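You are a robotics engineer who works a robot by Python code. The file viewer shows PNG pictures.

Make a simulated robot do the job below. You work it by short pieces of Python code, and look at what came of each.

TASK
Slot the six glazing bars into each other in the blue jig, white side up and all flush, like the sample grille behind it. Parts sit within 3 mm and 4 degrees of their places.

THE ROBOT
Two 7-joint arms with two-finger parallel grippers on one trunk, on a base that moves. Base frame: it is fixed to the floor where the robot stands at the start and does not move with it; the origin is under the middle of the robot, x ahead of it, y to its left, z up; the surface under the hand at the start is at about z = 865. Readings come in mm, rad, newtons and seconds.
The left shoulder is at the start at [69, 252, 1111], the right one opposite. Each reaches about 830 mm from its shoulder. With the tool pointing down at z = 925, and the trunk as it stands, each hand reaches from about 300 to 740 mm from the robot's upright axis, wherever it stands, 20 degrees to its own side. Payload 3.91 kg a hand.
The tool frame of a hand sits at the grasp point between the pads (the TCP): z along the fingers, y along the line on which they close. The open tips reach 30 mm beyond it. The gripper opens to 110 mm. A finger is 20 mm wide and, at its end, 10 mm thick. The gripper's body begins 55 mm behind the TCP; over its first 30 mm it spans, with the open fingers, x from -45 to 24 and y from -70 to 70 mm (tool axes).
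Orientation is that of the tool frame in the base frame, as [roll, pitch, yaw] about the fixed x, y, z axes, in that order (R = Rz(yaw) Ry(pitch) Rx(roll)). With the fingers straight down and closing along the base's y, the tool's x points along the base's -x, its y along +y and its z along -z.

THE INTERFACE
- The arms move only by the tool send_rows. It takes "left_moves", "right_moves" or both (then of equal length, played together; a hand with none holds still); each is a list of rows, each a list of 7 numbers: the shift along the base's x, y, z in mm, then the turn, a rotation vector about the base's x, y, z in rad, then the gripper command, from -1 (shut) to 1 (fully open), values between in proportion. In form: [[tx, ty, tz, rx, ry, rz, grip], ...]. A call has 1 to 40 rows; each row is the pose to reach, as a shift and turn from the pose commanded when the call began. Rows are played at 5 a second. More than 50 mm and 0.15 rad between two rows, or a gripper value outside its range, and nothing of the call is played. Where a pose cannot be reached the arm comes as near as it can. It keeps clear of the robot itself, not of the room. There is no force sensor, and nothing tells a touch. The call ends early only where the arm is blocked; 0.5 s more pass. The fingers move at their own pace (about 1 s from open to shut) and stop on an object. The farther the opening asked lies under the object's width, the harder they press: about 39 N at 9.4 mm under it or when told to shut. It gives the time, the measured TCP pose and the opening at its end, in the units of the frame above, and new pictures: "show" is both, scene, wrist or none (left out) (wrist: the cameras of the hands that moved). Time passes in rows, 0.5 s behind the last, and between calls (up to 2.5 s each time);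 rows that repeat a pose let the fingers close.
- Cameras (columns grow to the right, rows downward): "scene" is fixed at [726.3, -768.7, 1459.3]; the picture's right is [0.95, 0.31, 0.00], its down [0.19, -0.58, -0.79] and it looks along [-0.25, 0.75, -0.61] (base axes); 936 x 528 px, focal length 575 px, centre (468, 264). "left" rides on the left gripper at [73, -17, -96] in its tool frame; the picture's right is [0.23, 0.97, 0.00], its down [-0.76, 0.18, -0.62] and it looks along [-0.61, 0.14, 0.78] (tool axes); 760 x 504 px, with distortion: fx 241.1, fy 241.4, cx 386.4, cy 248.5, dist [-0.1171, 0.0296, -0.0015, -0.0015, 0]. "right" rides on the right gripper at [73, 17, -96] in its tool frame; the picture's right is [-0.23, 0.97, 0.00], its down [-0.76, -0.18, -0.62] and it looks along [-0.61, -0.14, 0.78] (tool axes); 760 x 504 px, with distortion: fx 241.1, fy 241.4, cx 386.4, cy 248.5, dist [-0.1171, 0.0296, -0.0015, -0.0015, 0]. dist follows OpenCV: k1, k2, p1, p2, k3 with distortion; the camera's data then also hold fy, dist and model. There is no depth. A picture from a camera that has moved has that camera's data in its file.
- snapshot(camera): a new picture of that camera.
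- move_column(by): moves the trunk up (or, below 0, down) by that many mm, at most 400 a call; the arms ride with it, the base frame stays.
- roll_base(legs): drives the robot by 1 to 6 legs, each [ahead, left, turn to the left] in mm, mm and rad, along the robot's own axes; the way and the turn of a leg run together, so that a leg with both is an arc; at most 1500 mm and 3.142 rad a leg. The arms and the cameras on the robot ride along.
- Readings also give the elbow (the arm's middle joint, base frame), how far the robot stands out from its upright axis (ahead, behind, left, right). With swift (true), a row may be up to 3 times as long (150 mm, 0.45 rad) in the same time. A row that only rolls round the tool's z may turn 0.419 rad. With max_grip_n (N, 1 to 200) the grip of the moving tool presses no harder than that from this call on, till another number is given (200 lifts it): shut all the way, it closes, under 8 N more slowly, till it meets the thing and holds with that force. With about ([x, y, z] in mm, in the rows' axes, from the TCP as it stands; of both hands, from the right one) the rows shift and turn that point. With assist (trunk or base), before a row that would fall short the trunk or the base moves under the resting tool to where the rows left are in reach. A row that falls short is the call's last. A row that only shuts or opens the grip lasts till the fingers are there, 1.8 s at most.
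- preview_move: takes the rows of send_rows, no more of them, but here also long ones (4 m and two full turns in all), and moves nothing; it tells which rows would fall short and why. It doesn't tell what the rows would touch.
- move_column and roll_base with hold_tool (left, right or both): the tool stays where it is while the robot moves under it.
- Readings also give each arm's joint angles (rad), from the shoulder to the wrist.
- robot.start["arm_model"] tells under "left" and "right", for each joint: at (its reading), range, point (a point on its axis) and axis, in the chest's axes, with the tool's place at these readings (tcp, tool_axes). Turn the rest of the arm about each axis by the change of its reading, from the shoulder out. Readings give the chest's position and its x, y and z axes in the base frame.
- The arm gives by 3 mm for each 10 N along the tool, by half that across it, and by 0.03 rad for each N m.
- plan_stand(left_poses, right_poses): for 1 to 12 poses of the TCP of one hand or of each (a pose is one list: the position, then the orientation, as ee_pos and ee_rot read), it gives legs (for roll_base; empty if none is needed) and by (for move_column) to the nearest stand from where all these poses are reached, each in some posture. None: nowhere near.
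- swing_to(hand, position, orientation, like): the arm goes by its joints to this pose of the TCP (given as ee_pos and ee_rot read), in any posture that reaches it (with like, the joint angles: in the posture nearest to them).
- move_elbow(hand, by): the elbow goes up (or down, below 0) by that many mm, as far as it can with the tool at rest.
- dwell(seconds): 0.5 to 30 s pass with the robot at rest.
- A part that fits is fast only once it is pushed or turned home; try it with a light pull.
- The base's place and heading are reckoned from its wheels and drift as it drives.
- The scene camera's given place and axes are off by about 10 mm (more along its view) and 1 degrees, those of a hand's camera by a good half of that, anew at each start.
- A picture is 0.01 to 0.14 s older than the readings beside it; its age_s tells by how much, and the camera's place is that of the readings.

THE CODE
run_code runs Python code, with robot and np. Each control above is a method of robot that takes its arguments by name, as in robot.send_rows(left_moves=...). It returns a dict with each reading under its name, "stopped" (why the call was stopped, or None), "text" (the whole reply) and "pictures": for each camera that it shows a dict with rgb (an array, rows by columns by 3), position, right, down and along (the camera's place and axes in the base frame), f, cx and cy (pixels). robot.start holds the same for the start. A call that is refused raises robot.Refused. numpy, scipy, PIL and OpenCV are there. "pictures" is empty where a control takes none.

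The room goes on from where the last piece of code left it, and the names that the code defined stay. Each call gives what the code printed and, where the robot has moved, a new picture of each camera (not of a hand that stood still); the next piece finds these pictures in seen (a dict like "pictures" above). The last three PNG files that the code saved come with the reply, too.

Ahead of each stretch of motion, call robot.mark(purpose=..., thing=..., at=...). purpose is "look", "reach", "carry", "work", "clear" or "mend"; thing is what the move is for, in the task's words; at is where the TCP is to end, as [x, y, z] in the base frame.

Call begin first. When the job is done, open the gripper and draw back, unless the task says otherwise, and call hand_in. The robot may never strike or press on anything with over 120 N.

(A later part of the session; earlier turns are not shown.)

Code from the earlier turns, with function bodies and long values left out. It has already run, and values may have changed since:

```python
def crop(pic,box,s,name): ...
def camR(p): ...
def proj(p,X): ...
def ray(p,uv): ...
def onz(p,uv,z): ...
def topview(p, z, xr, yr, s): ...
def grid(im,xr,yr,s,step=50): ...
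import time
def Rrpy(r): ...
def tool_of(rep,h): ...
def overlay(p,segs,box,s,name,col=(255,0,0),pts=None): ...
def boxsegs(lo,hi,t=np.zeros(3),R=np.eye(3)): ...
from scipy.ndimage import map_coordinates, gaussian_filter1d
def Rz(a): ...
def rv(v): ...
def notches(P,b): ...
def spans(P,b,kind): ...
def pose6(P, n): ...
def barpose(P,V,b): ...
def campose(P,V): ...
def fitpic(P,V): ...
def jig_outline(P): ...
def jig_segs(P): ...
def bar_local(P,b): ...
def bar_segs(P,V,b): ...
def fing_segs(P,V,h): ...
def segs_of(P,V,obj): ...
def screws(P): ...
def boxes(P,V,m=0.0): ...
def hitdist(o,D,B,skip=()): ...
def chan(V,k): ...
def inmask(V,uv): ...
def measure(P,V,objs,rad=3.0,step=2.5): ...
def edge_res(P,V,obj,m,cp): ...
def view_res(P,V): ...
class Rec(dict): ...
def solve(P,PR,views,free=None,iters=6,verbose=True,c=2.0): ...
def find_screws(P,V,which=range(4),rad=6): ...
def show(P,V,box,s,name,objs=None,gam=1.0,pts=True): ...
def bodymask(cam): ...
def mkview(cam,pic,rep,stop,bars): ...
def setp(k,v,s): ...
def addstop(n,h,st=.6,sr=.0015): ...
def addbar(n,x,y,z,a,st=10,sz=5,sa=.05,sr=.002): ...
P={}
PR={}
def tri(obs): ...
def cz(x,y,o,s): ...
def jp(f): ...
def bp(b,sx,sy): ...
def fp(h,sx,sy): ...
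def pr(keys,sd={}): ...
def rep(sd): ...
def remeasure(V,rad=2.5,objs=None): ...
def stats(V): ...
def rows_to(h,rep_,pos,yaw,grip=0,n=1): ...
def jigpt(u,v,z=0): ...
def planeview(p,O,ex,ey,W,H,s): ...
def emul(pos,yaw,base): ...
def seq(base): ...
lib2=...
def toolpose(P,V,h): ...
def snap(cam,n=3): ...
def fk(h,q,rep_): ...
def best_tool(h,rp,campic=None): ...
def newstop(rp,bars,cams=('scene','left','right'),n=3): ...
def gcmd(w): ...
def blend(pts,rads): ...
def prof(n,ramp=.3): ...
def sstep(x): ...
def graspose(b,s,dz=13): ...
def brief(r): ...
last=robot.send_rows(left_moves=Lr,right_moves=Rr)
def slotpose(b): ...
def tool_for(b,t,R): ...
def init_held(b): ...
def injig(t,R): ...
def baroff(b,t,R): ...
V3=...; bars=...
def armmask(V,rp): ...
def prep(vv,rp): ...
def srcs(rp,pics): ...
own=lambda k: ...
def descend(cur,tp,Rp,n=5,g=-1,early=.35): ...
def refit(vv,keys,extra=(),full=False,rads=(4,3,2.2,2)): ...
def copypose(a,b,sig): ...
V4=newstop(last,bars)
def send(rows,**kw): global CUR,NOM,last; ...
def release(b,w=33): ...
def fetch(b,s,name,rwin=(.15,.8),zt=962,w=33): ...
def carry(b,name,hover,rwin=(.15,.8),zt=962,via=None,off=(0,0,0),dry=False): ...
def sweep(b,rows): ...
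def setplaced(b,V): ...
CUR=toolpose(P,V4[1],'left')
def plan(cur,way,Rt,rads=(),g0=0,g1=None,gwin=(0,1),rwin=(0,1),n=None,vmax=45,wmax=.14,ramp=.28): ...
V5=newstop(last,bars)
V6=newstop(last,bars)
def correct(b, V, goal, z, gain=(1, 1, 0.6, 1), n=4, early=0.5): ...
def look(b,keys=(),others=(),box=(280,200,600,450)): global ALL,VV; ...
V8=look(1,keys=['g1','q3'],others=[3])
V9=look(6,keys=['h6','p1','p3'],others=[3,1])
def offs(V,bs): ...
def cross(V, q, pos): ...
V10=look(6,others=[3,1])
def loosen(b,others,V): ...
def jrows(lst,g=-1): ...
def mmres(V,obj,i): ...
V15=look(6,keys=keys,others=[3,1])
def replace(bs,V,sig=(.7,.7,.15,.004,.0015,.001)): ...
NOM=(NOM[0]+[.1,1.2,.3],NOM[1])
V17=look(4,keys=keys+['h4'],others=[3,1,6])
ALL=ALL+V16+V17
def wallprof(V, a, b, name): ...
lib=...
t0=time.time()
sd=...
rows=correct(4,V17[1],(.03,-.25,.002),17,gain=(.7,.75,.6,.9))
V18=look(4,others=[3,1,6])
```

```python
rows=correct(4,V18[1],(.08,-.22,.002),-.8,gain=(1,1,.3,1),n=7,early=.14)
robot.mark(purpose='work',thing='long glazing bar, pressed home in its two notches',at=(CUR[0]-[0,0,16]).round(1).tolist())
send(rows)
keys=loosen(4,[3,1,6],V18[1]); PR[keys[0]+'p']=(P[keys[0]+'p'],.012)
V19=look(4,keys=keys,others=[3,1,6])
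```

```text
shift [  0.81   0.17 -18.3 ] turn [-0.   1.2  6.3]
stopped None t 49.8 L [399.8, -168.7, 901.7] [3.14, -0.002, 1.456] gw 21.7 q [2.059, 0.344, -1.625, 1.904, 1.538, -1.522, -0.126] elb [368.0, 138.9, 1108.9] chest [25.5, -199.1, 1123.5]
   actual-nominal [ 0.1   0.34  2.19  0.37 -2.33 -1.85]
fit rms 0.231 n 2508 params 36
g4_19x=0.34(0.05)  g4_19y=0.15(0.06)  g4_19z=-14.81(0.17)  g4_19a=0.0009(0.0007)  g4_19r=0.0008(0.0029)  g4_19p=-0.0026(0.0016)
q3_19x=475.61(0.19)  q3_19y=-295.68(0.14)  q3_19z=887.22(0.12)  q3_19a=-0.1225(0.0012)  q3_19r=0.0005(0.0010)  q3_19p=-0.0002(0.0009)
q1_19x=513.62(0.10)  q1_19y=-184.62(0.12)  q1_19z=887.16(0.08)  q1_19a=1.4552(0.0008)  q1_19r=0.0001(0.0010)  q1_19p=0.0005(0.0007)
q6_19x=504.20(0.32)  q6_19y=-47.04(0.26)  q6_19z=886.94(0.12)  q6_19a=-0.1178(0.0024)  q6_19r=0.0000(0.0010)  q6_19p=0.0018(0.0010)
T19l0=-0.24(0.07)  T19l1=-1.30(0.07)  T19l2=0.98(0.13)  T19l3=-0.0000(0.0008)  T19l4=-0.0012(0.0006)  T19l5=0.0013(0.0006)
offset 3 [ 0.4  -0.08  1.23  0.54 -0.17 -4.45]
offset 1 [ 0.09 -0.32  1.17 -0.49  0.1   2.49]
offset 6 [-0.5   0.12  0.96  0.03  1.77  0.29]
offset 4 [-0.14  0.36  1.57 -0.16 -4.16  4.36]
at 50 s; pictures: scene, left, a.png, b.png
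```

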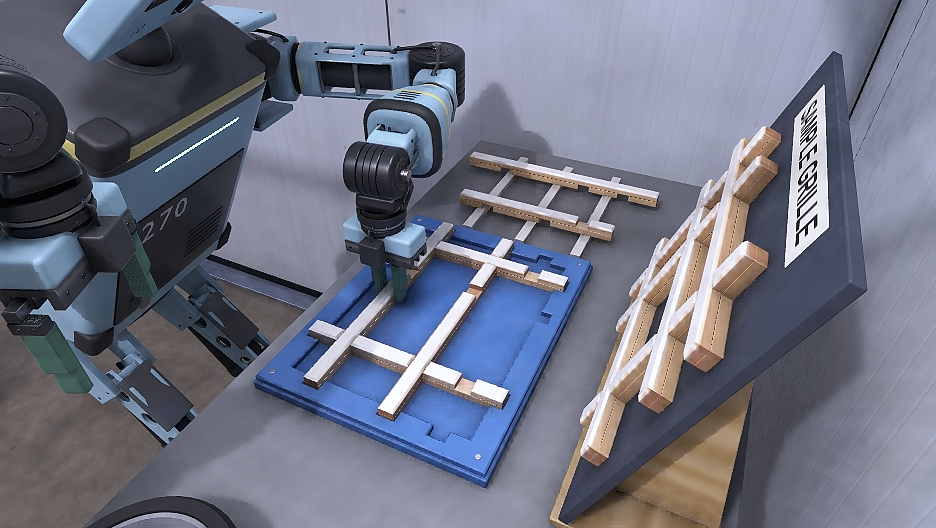

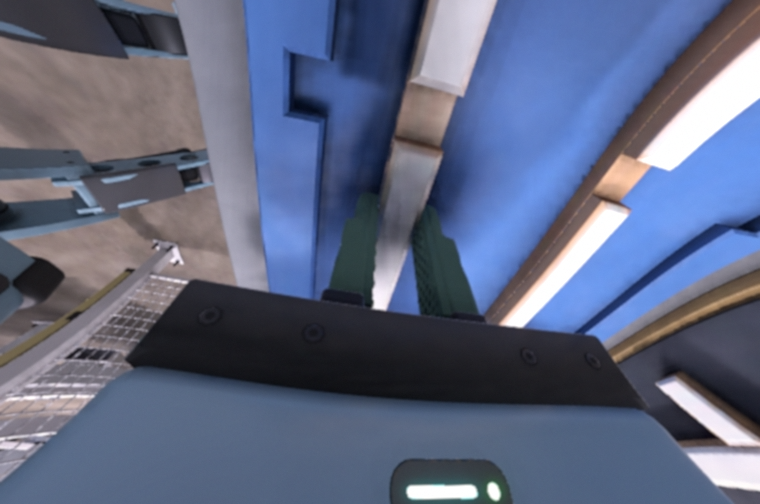

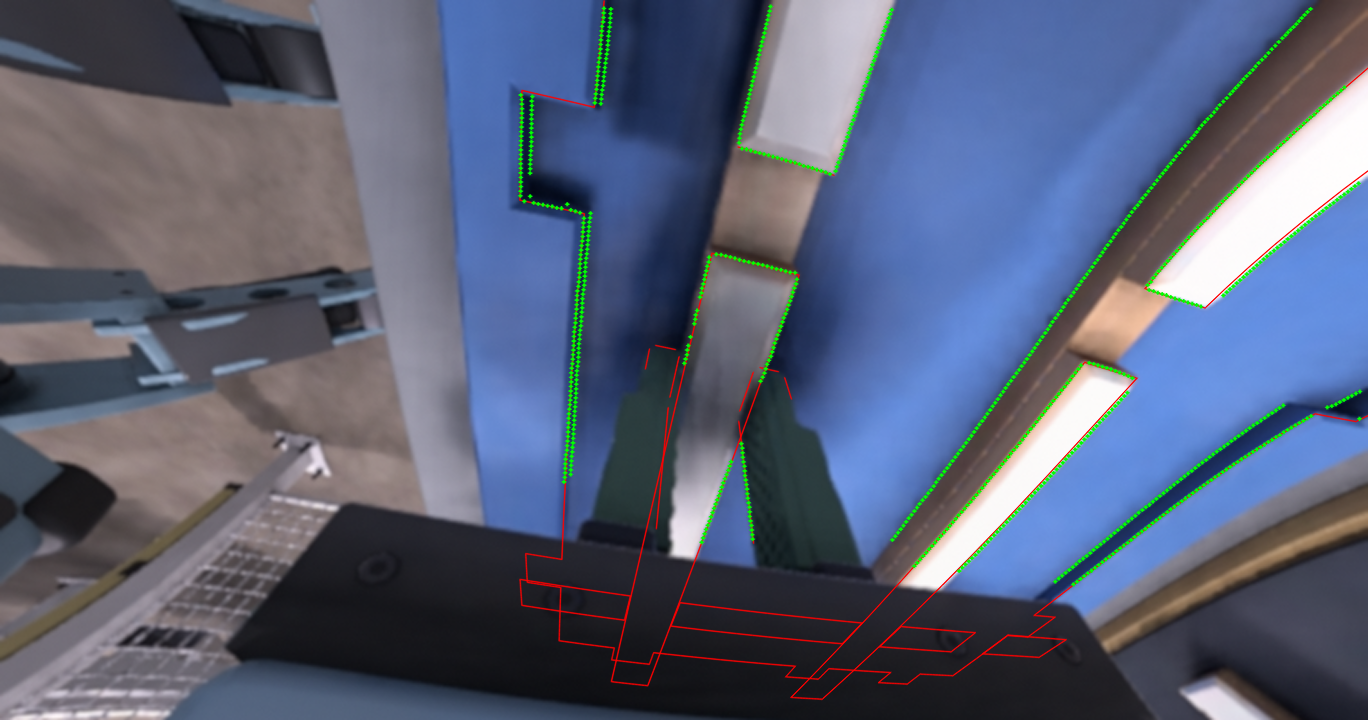

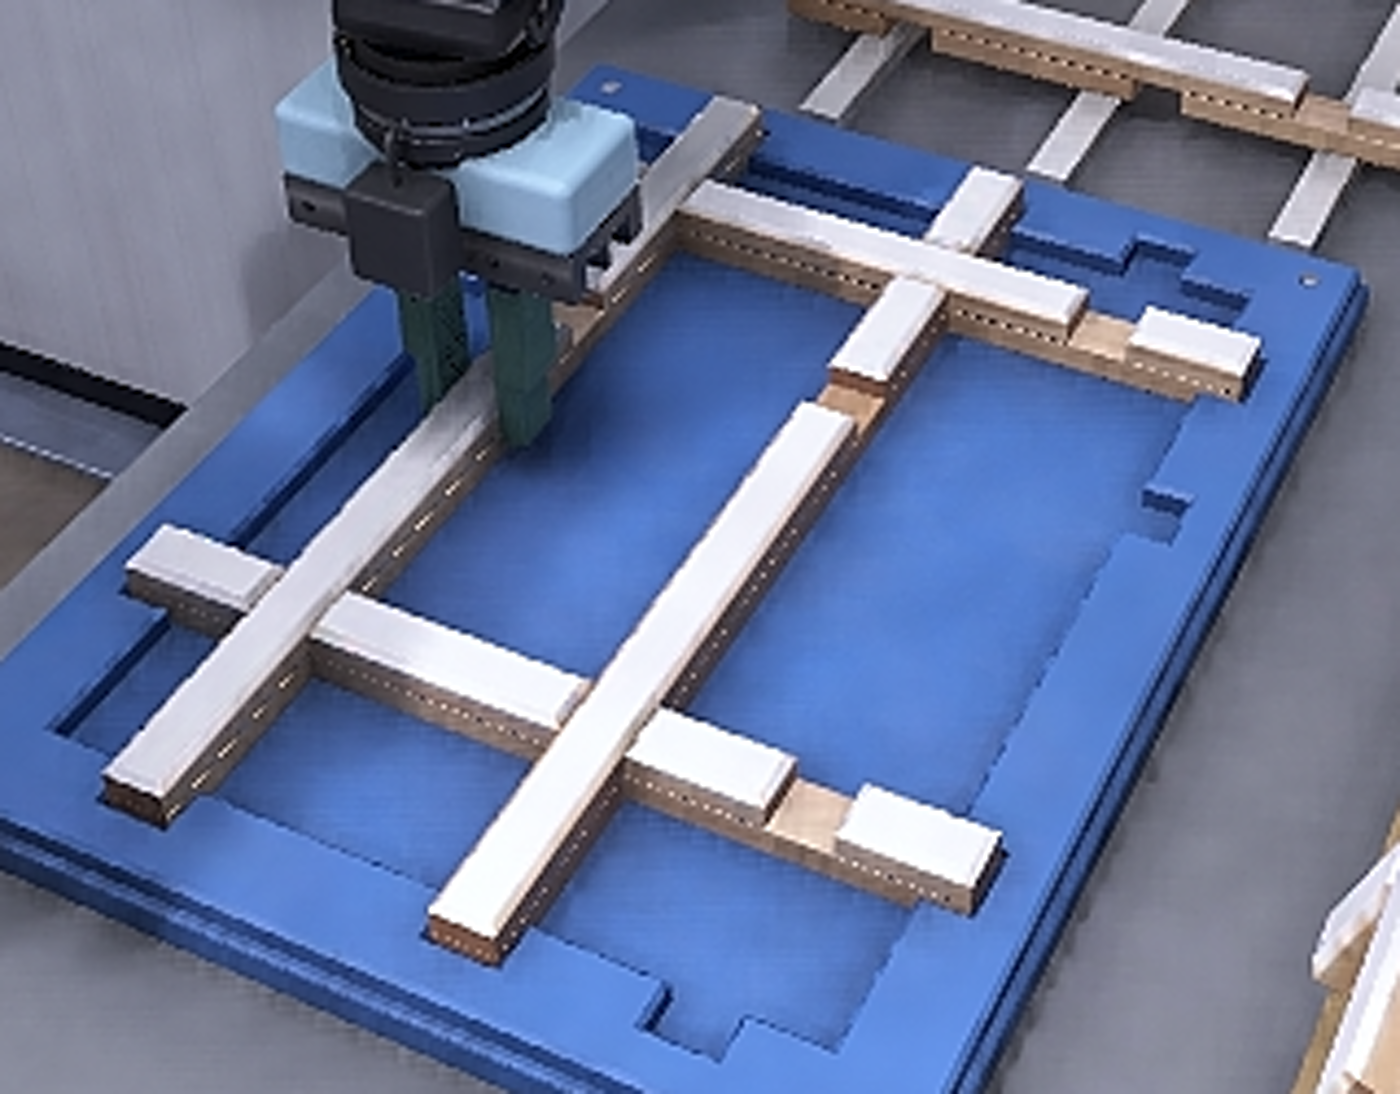

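```python
ALL=ALL+V18+V19
release(4)
keys=replace([3,1,6,4],V19[1])
NOM=(NOM[0]+[0,-.3,.8],NOM[1])
fetch(2,-8,'short glazing bar with two notches underneath',rwin=(.12,.8),zt=958)
bars[2]=('h2','left')
V20=newstop(last,bars); prep(V20,last); refit(V20,keys+['h2'],rads=(3.5,2.5,2))
offs(V20[1],(3,1,6,4))
carry(2,'short glazing bar into the middle short slot',28,zt=955,off=(-.3,0,-.002))
V21=look(2,keys=keys+['h2'],others=[3,1,6,4])
sd=solve(P,PR,V20+V21,free={k for k in P if k[:-1] in keys+['h2'] or k.startswith('T20') or k.startswith('T21')})
offs(V21[1],(3,1,6,4,2)); print(cross(V21[1],4,55),cross(V21[1],1,55))
```

```text
stopped None t 50.5 L [399.6, -169.7, 901.8] [3.14, -0.002, 1.456] gw 32.6 q [2.058, 0.344, -1.625, 1.904, 1.536, -1.52, -0.126] elb [364.2, 139.2, 1109.7] chest [25.9, -199.1, 1123.3]
   actual-nominal [ 0.2  -0.4   0.51 -0.29 -2.49 -1.9 ]
stopped None t 55.1 L [546.5, 128.5, 896.3] [-3.141, 0.002, 3.023] gw 21.7 q [2.056, 0.862, -1.634, 1.492, 1.566, -1.494, 0.511] elb [282.0, 286.5, 1112.0] chest [25.1, -199.7, 1124.8]
   actual-nominal [-0.69 -0.3  -0.57 -0.61 -2.08 -1.03]
   bar in hand before closing [  8.62   0.39 -12.44] [0.    0.002 0.001]
fit rms 0.252 n 3018 params 42
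offset 3 [ 0.36 -0.06  1.25  0.26 -0.04 -4.72]
offset 1 [ 0.12 -0.11  1.16 -0.44 -0.33  2.36]
offset 6 [-0.47  0.44  1.02  0.81  0.01 -4.23]
offset 4 [-0.09  0.21  1.26 -0.59 -0.02  3.66]
stopped None t 57.5 L [486.5, -125.4, 928.4] [-3.141, 0.002, 3.023] gw 21.7 q [2.114, 0.405, -1.606, 1.656, 1.602, -1.548, 1.131] elb [361.2, 156.1, 1124.2] chest [25.1, -199.0, 1122.2]
   actual-nominal [-0.47  0.54  0.45  1.44  1.37  2.37]
fit rms 0.253 n 3585 params 42
p3_20x=475.66(0.15)  p3_20y=-295.57(0.07)  p3_20z=887.15(0.06)  p3_20a=-0.1234(0.0008)  p3_20r=0.0003(0.0015)  p3_20p=-0.0005(0.0006)
p1_20x=513.76(0.10)  p1_20y=-184.73(0.23)  p1_20z=887.23(0.10)  p1_20a=1.4555(0.0006)  p1_20r=-0.0003(0.0015)  p1_20p=0.0007(0.0006)
p6_20x=504.22(0.30)  p6_20y=-47.07(0.16)  p6_20z=887.27(0.13)  p6_20a=-0.1216(0.0012)  p6_20r=-0.0001(0.0015)  p6_20p=0.0005(0.0009)
p4_20x=399.21(0.11)  p4_20y=-170.61(0.10)  p4_20z=887.38(0.11)  p4_20a=-1.6842(0.0006)  p4_20r=0.0001(0.0015)  p4_20p=0.0001(0.0006)
h2x=7.57(0.28)  h2y=0.26(0.14)  h2z=-12.86(0.20)  h2a=0.0000(0.0019)  h2r=0.0011(0.0058)  h2p=0.0039(0.0020)
T21l0=0.53(0.11)  T21l1=-0.39(0.09)  T21l2=0.55(0.04)  T21l3=0.0006(0.0002)  T21l4=-0.0008(0.0004)  T21l5=0.0004(0.0004)
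offset 3 [ 0.44  0.03  1.16  0.26 -0.53 -5.32]
offset 1 [ 0.24 -0.41  1.24 -0.65 -0.27  2.8 ]
offset 6 [-0.48  0.09  1.28 -0.08  0.51 -3.49]
offset 4 [-0.21  0.11  1.39  0.06 -0.06  4.71]
offset 2 [-0.98 -0.05 29.64  1.    0.06 -0.49]
fit rms 0.256 n 6603 params 54
offset 3 [ 0.39  0.05  1.14  0.5  -0.72 -5.4 ]
offset 1 [ 0.21 -0.25  1.22 -0.92 -0.6   2.54]
offset 6 [-0.45  0.35  1.03  0.7   0.2  -3.64]
offset 4 [-0.19  0.18  1.38 -0.22 -0.16  4.52]
offset 2 [-0.91 -0.   29.63  2.03  0.16 -0.05]
[-0.44   0.177] [ 0.073 -0.249]
at 58 s; pictures: scene, left, a.png, b.png
```

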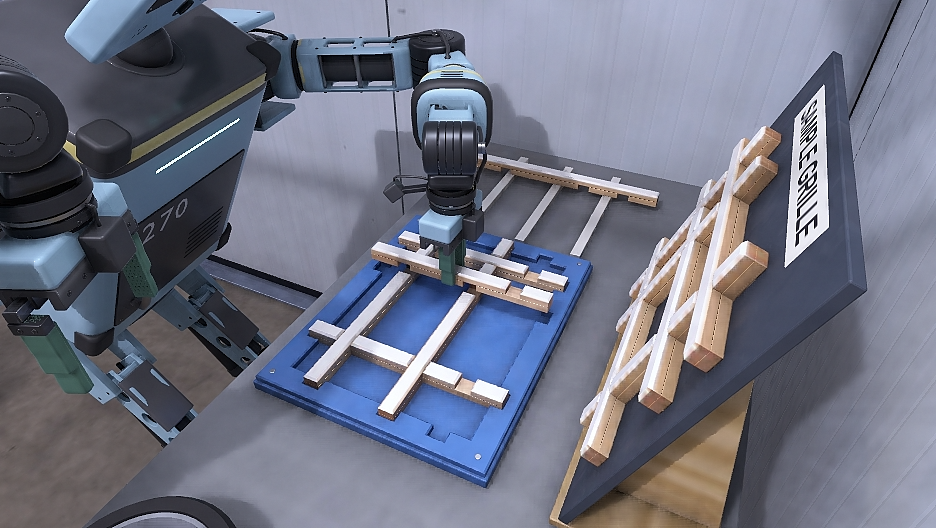

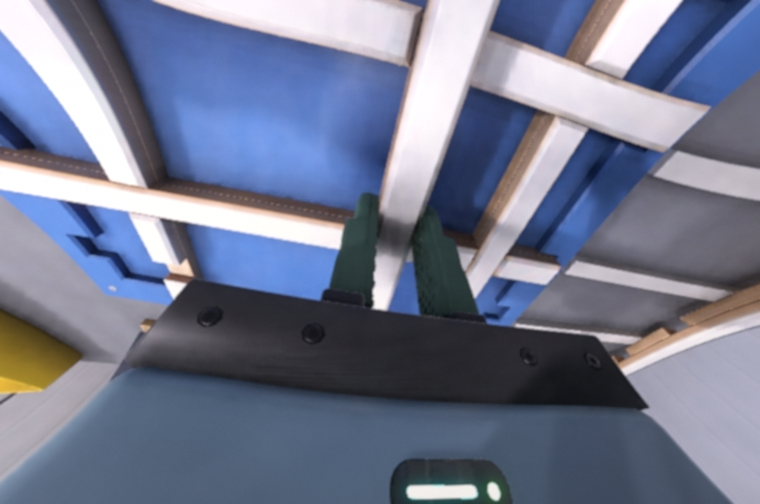

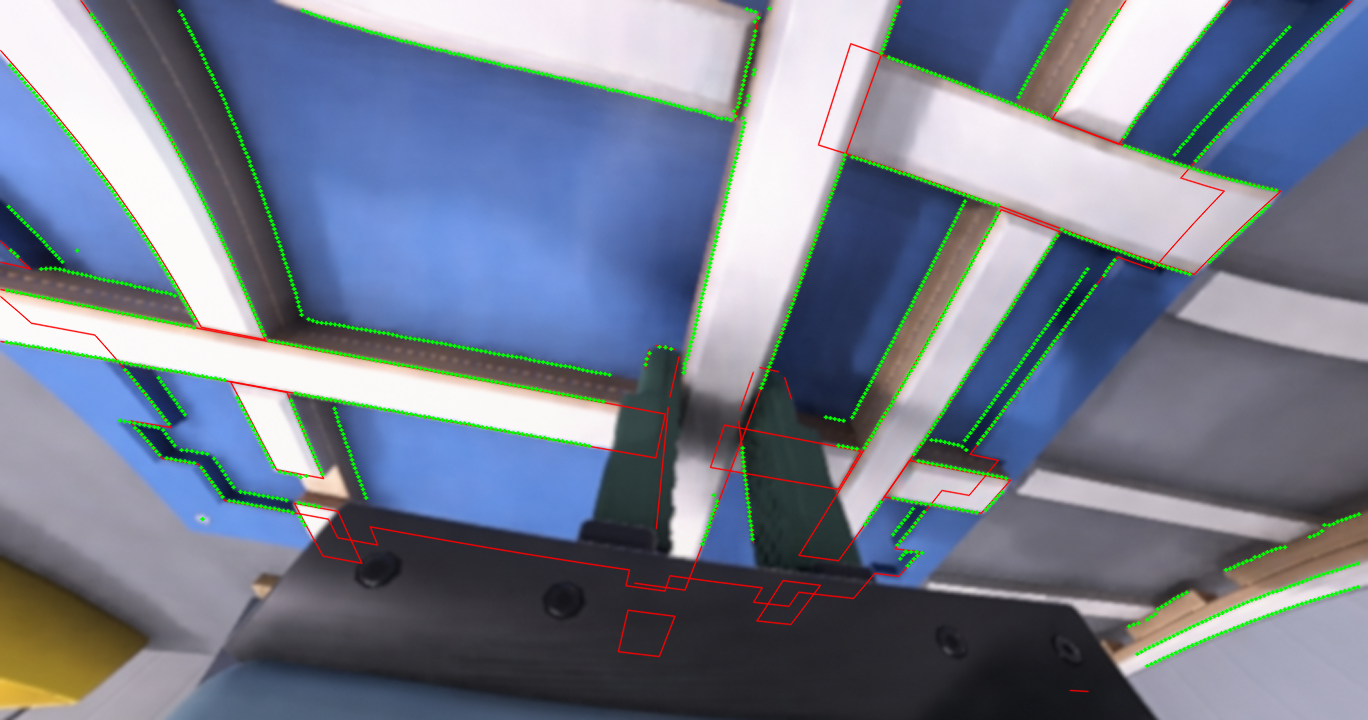

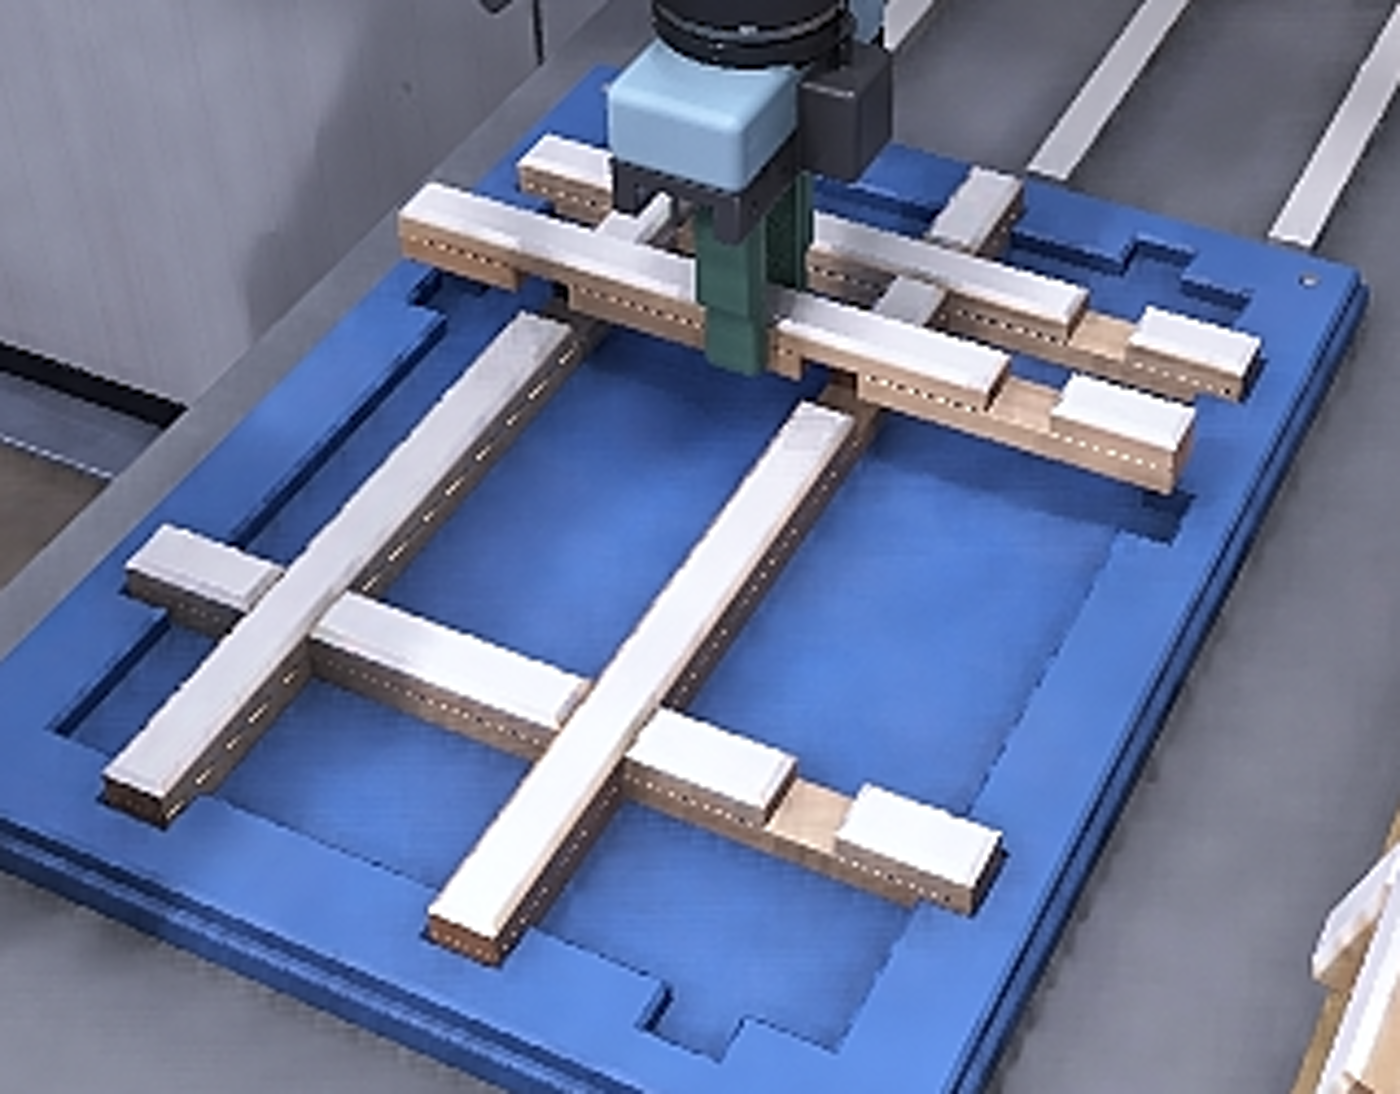

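```python
Rj=pose6(P,'j')[1]
rows=descend((np.zeros(3),np.eye(3)),Rj@[.55,-.25,-12.3],rv(Rj@[-.003,.003,.001]),n=4,early=.5)
send(rows)
V22=look(2,others=[4,1])
```

```text
stopped None t 58.5 L [487.5, -126.3, 916.1] [-3.141, 0.0, 3.023] gw 21.7 q [2.091, 0.401, -1.616, 1.648, 1.581, -1.531, 1.126] elb [360.9, 153.1, 1116.6] chest [25.1, -199.0, 1122.2]
   actual-nominal [ 0.15  0.04 -0.11  4.15 -0.19  0.88]
fit rms 0.272 n 3512 params 12
T22l0=-0.06(0.04)  T22l1=-0.24(0.05)  T22l2=-0.32(0.02)  T22l3=-0.0001(0.0002)  T22l4=-0.0018(0.0003)  T22l5=0.0007(0.0002)
offset 4 [-0.19  0.18  1.38 -0.22 -0.16  4.52]
offset 1 [ 0.21 -0.25  1.22 -0.92 -0.6   2.54]
offset 2 [ 0.07 -0.32 16.37  1.78  1.53  0.11]
at 59 s; pictures: scene, left, a.png, b.png
```

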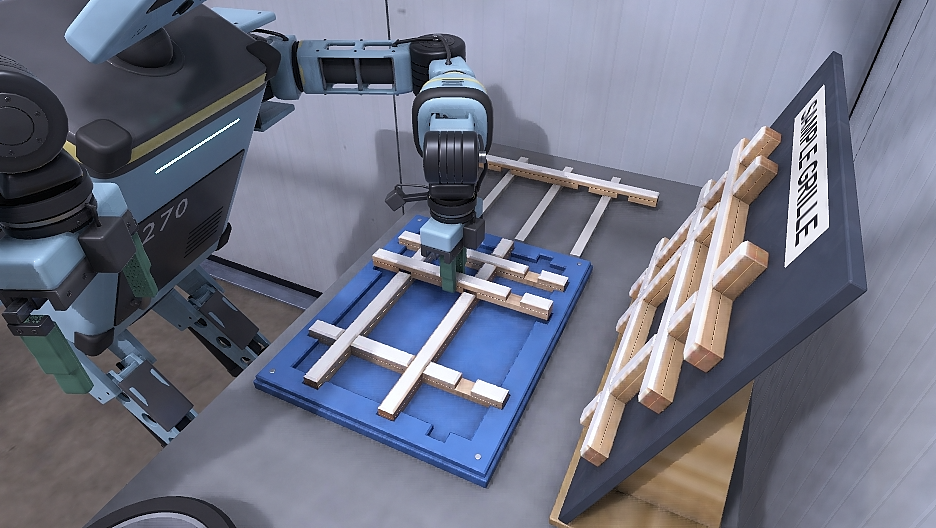

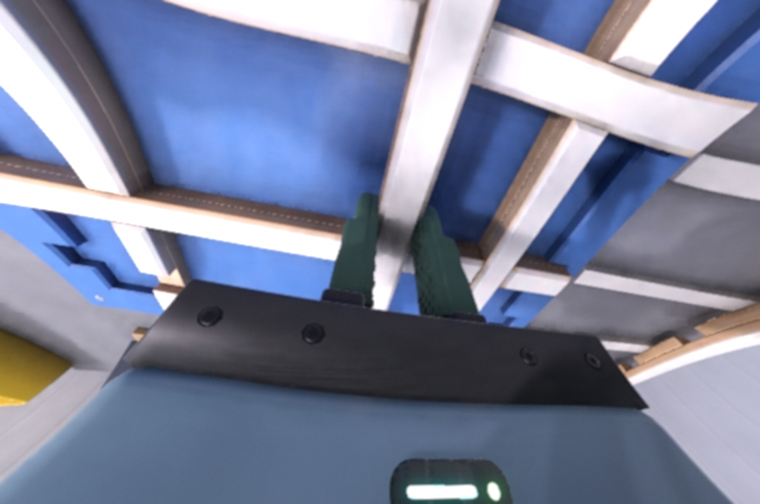

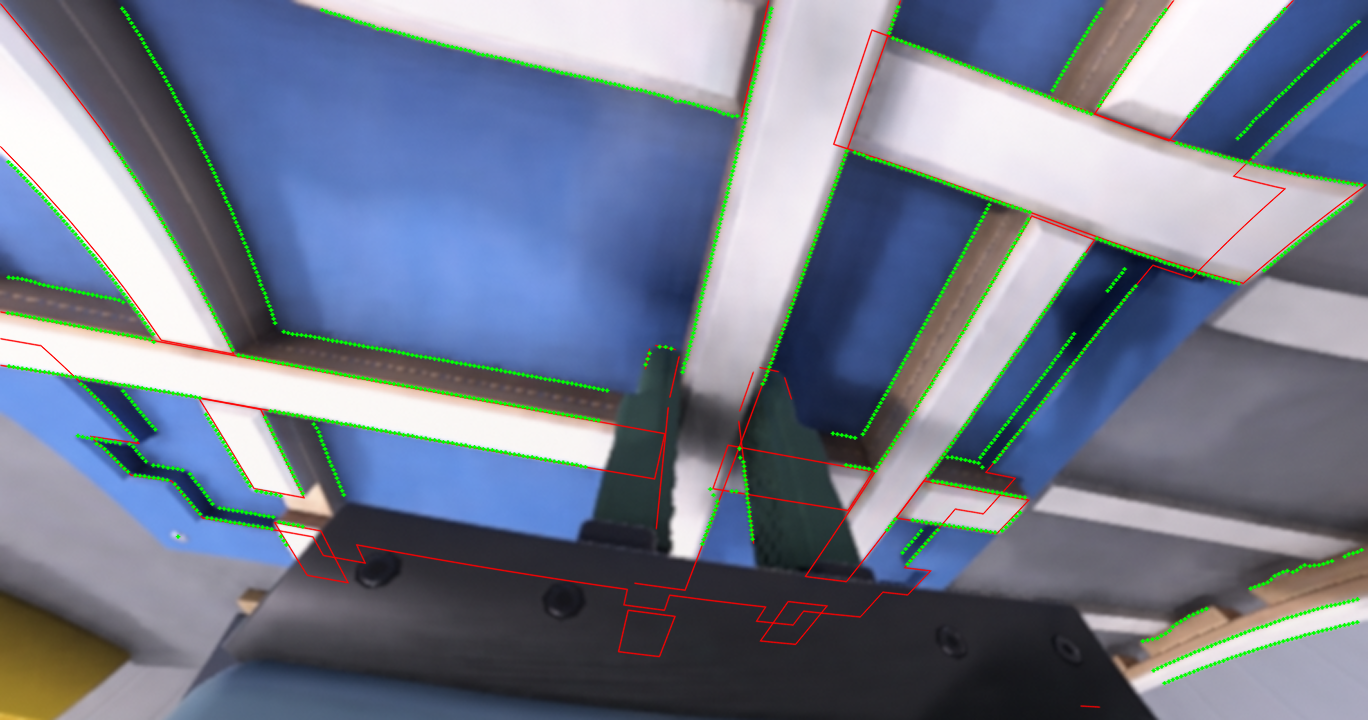

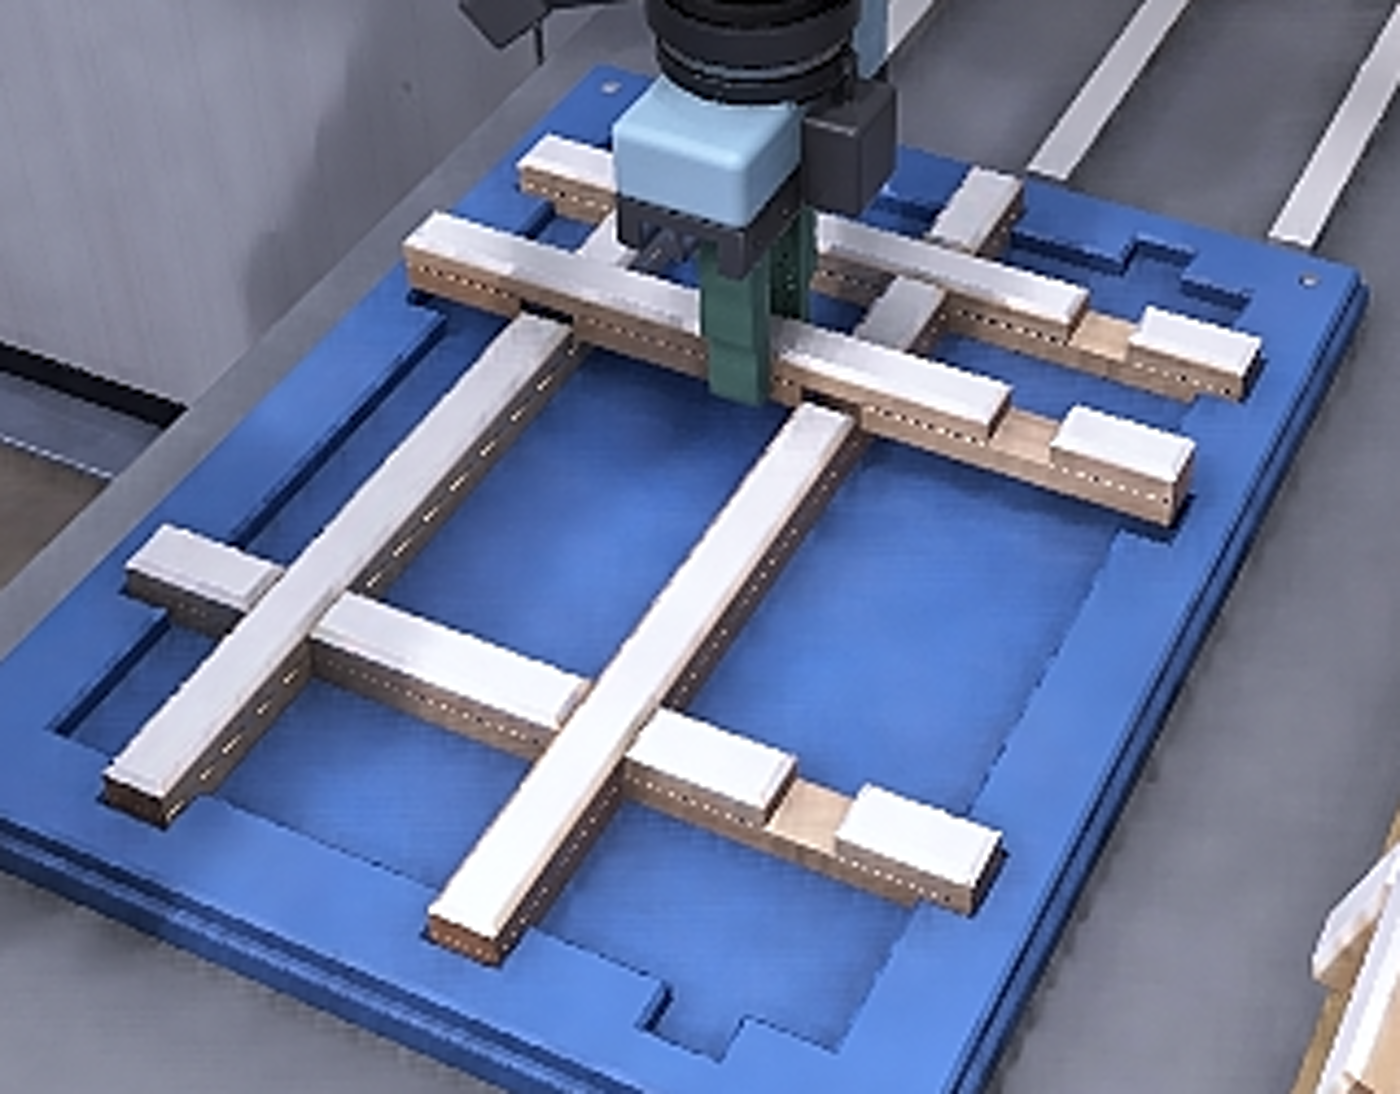

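```python
rows=correct(2,V22[1],(-.2,-.1,-.001),-1.0,gain=(.8,.8,.3,.8),n=6,early=.15)
robot.mark(purpose='work',thing='short glazing bar, pressed home in its two notches',at=(CUR[0]-[0,0,15]).round(1).tolist())
send(rows)
keys=loosen(2,[3,1,6,4],V22[1]); PR[keys[0]+'p']=(P[keys[0]+'p'],.012)
V23=look(2,keys=keys,others=[3,1,6,4])
```

```text
shift [ -0.2    0.22 -17.37] turn [-0.6 -0.4 -0.9]
stopped None t 59.8 L [487.8, -125.1, 899.4] [-3.141, 0.002, 3.023] gw 21.7 q [2.063, 0.405, -1.627, 1.651, 1.553, -1.51, 1.127] elb [359.5, 156.8, 1106.5] chest [24.8, -199.0, 1122.3]
   actual-nominal [ 0.18  1.11  0.92  4.27 -1.47  1.96]
fit rms 0.252 n 3307 params 42
g2_23x=7.69(0.19)  g2_23y=0.28(0.09)  g2_23z=-12.61(0.17)  g2_23a=0.0013(0.0014)  g2_23r=0.0027(0.0030)  g2_23p=0.0061(0.0018)
q3_23x=475.71(0.14)  q3_23y=-295.53(0.08)  q3_23z=887.01(0.06)  q3_23a=-0.1228(0.0008)  q3_23r=0.0008(0.0010)  q3_23p=-0.0005(0.0006)
q1_23x=513.57(0.12)  q1_23y=-184.32(0.26)  q1_23z=887.18(0.09)  q1_23a=1.4556(0.0008)  q1_23r=-0.0006(0.0010)  q1_23p=0.0006(0.0006)
q6_23x=504.48(0.33)  q6_23y=-47.01(0.15)  q6_23z=886.99(0.11)  q6_23a=-0.1206(0.0013)  q6_23r=0.0006(0.0010)  q6_23p=0.0002(0.0009)
q4_23x=399.35(0.11)  q4_23y=-170.97(0.11)  q4_23z=887.39(0.10)  q4_23a=-1.6850(0.0007)  q4_23r=0.0002(0.0010)  q4_23p=-0.0002(0.0006)
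T23l0=0.33(0.12)  T23l1=-0.61(0.09)  T23l2=0.37(0.04)  T23l3=0.0002(0.0002)  T23l4=-0.0016(0.0004)  T23l5=0.0005(0.0005)
offset 3 [ 0.49  0.08  1.03  0.76 -0.5  -4.75]
offset 1 [ 0.01 -0.03  1.19 -0.57 -0.64  2.83]
offset 6 [-0.22  0.18  1.    0.58  0.18 -2.54]
offset 4 [-0.03 -0.23  1.41 -0.2  -0.19  3.88]
offset 2 [-0.21  0.67  0.8   1.99  1.52  0.65]
at 60 s; pictures: scene, left, a.png, b.png
```

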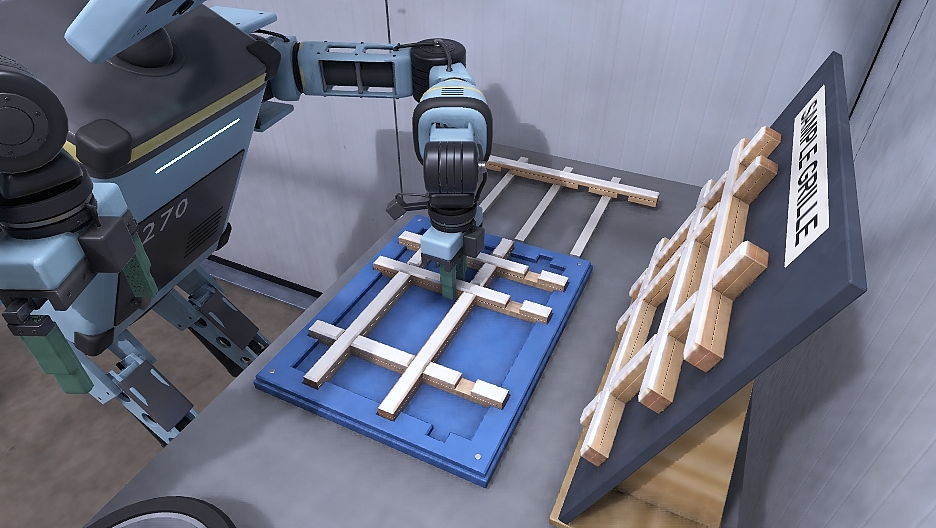

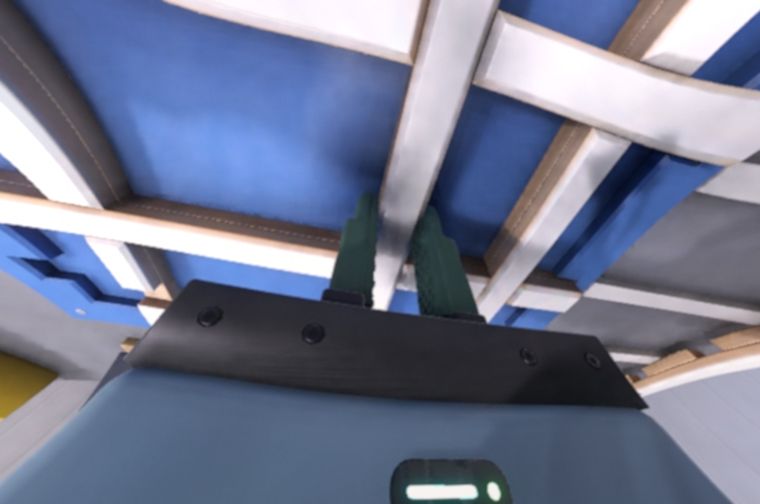

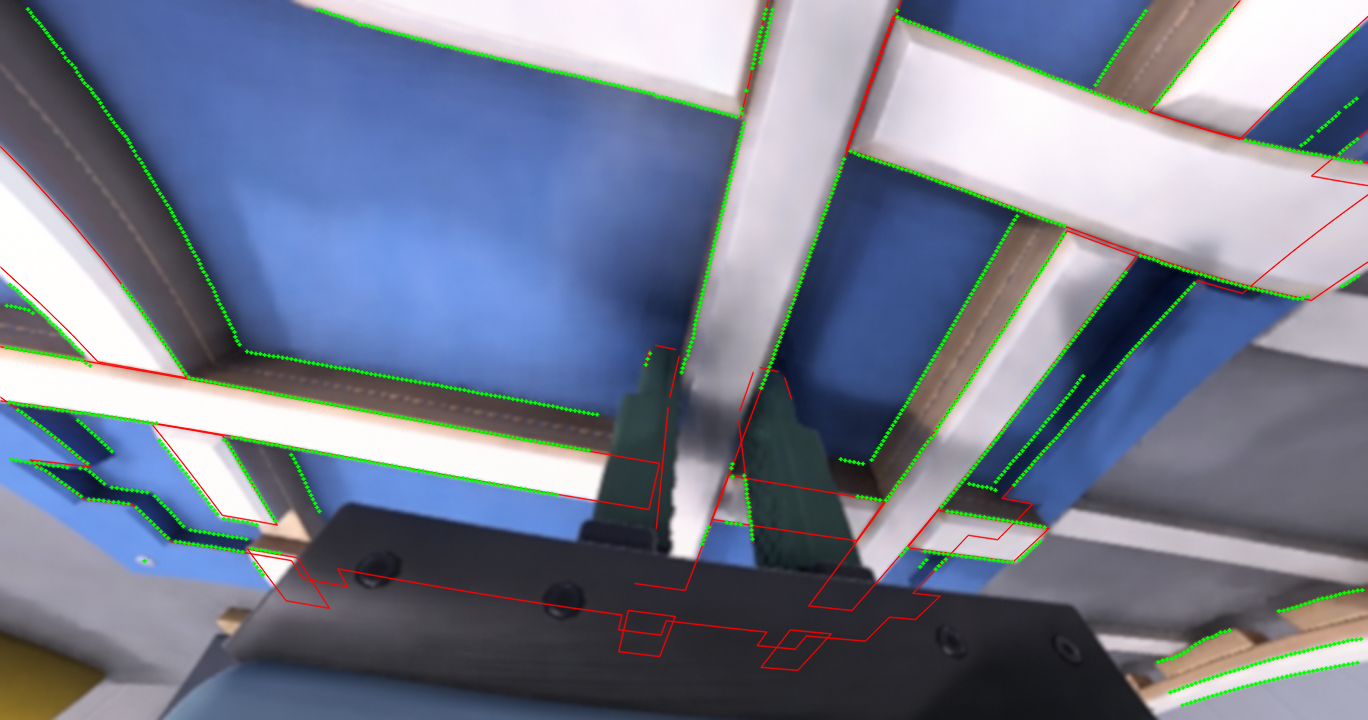

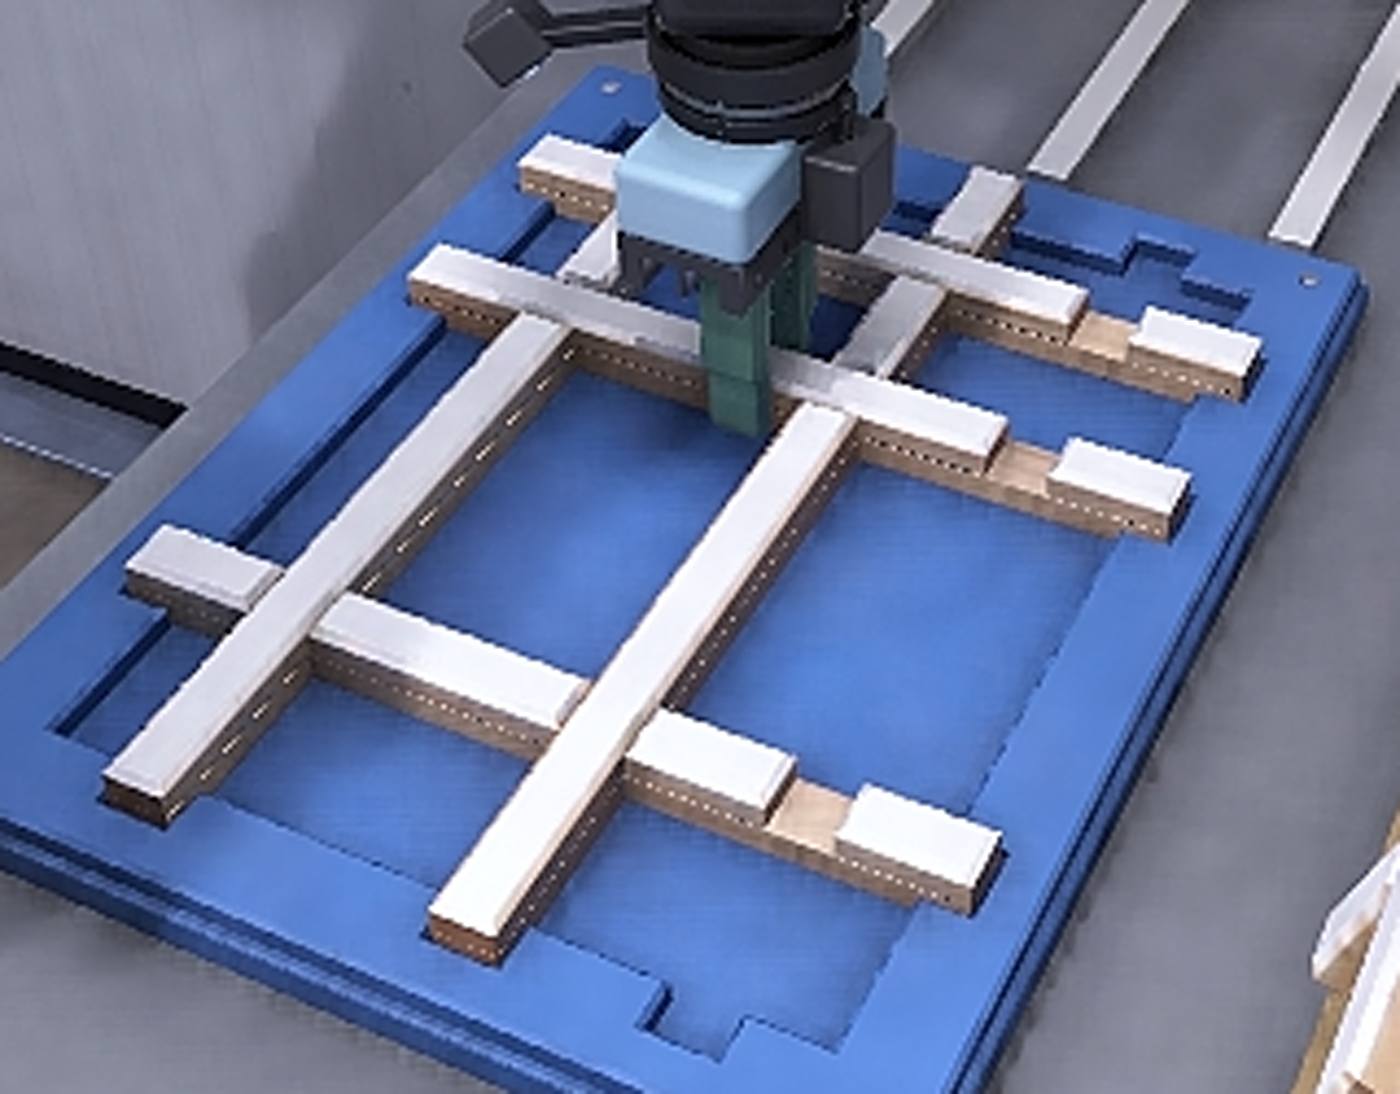

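```python
rows=jrows([(0,-.3,1,0,0,-1.5),(0,-.6,1.3,0,0,-3)])
robot.mark(purpose='work',thing='short glazing bar, lined up for the last bar',at=(CUR[0]+[0,-.7,0]).round(1).tolist())
send(rows)
keys=loosen(2,[3,1,6,4],V23[1])
V24=look(2,keys=keys,others=[3,1,6,4])
print([cross(V24[1],q,95).round(2) for q in(3,2,6)])
```

```text
stopped None t 60.5 L [487.6, -125.1, 899.5] [3.141, 0.003, 3.021] gw 21.7 q [2.075, 0.401, -1.642, 1.648, 1.564, -1.499, 1.126] elb [359.1, 154.4, 1112.9] chest [25.1, -198.9, 1122.3]
   actual-nominal [ 0.32  1.28 -0.26  4.92 -1.96  3.22]
fit rms 0.252 n 3310 params 42
g2_24x=7.67(0.19)  g2_24y=0.29(0.09)  g2_24z=-12.64(0.17)  g2_24a=0.0015(0.0013)  g2_24r=0.0030(0.0030)  g2_24p=0.0060(0.0017)
q3_24x=475.73(0.14)  q3_24y=-295.55(0.08)  q3_24z=887.00(0.06)  q3_24a=-0.1226(0.0008)  q3_24r=0.0010(0.0010)  q3_24p=-0.0003(0.0006)
q1_24x=513.58(0.12)  q1_24y=-184.44(0.26)  q1_24z=887.15(0.09)  q1_24a=1.4555(0.0008)  q1_24r=-0.0007(0.0010)  q1_24p=0.0006(0.0006)
q6_24x=504.63(0.33)  q6_24y=-46.99(0.16)  q6_24z=886.97(0.11)  q6_24a=-0.1206(0.0013)  q6_24r=0.0005(0.0010)  q6_24p=0.0002(0.0009)
q4_24x=399.34(0.11)  q4_24y=-171.36(0.11)  q4_24z=887.41(0.09)  q4_24a=-1.6852(0.0007)  q4_24r=0.0002(0.0010)  q4_24p=-0.0004(0.0006)
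T24l0=0.45(0.12)  T24l1=-0.72(0.09)  T24l2=0.30(0.04)  T24l3=0.0004(0.0002)  T24l4=-0.0013(0.0004)  T24l5=0.0005(0.0004)
offset 3 [ 0.51  0.06  1.01  1.   -0.33 -4.58]
offset 1 [ 0.03 -0.14  1.16 -0.57 -0.71  2.78]
offset 6 [-0.08  0.21  0.98  0.45  0.23 -2.51]
offset 4 [ 0.   -0.61  1.43 -0.43 -0.2   3.66]
offset 2 [ 0.12  0.11  0.79  3.19  1.47 -1.17]
[array([ 0.51, -0.38]), array([ 0.12, -0.  ]), array([-0.08, -0.02])]
at 60 s; pictures: scene, a.png, b.png
```

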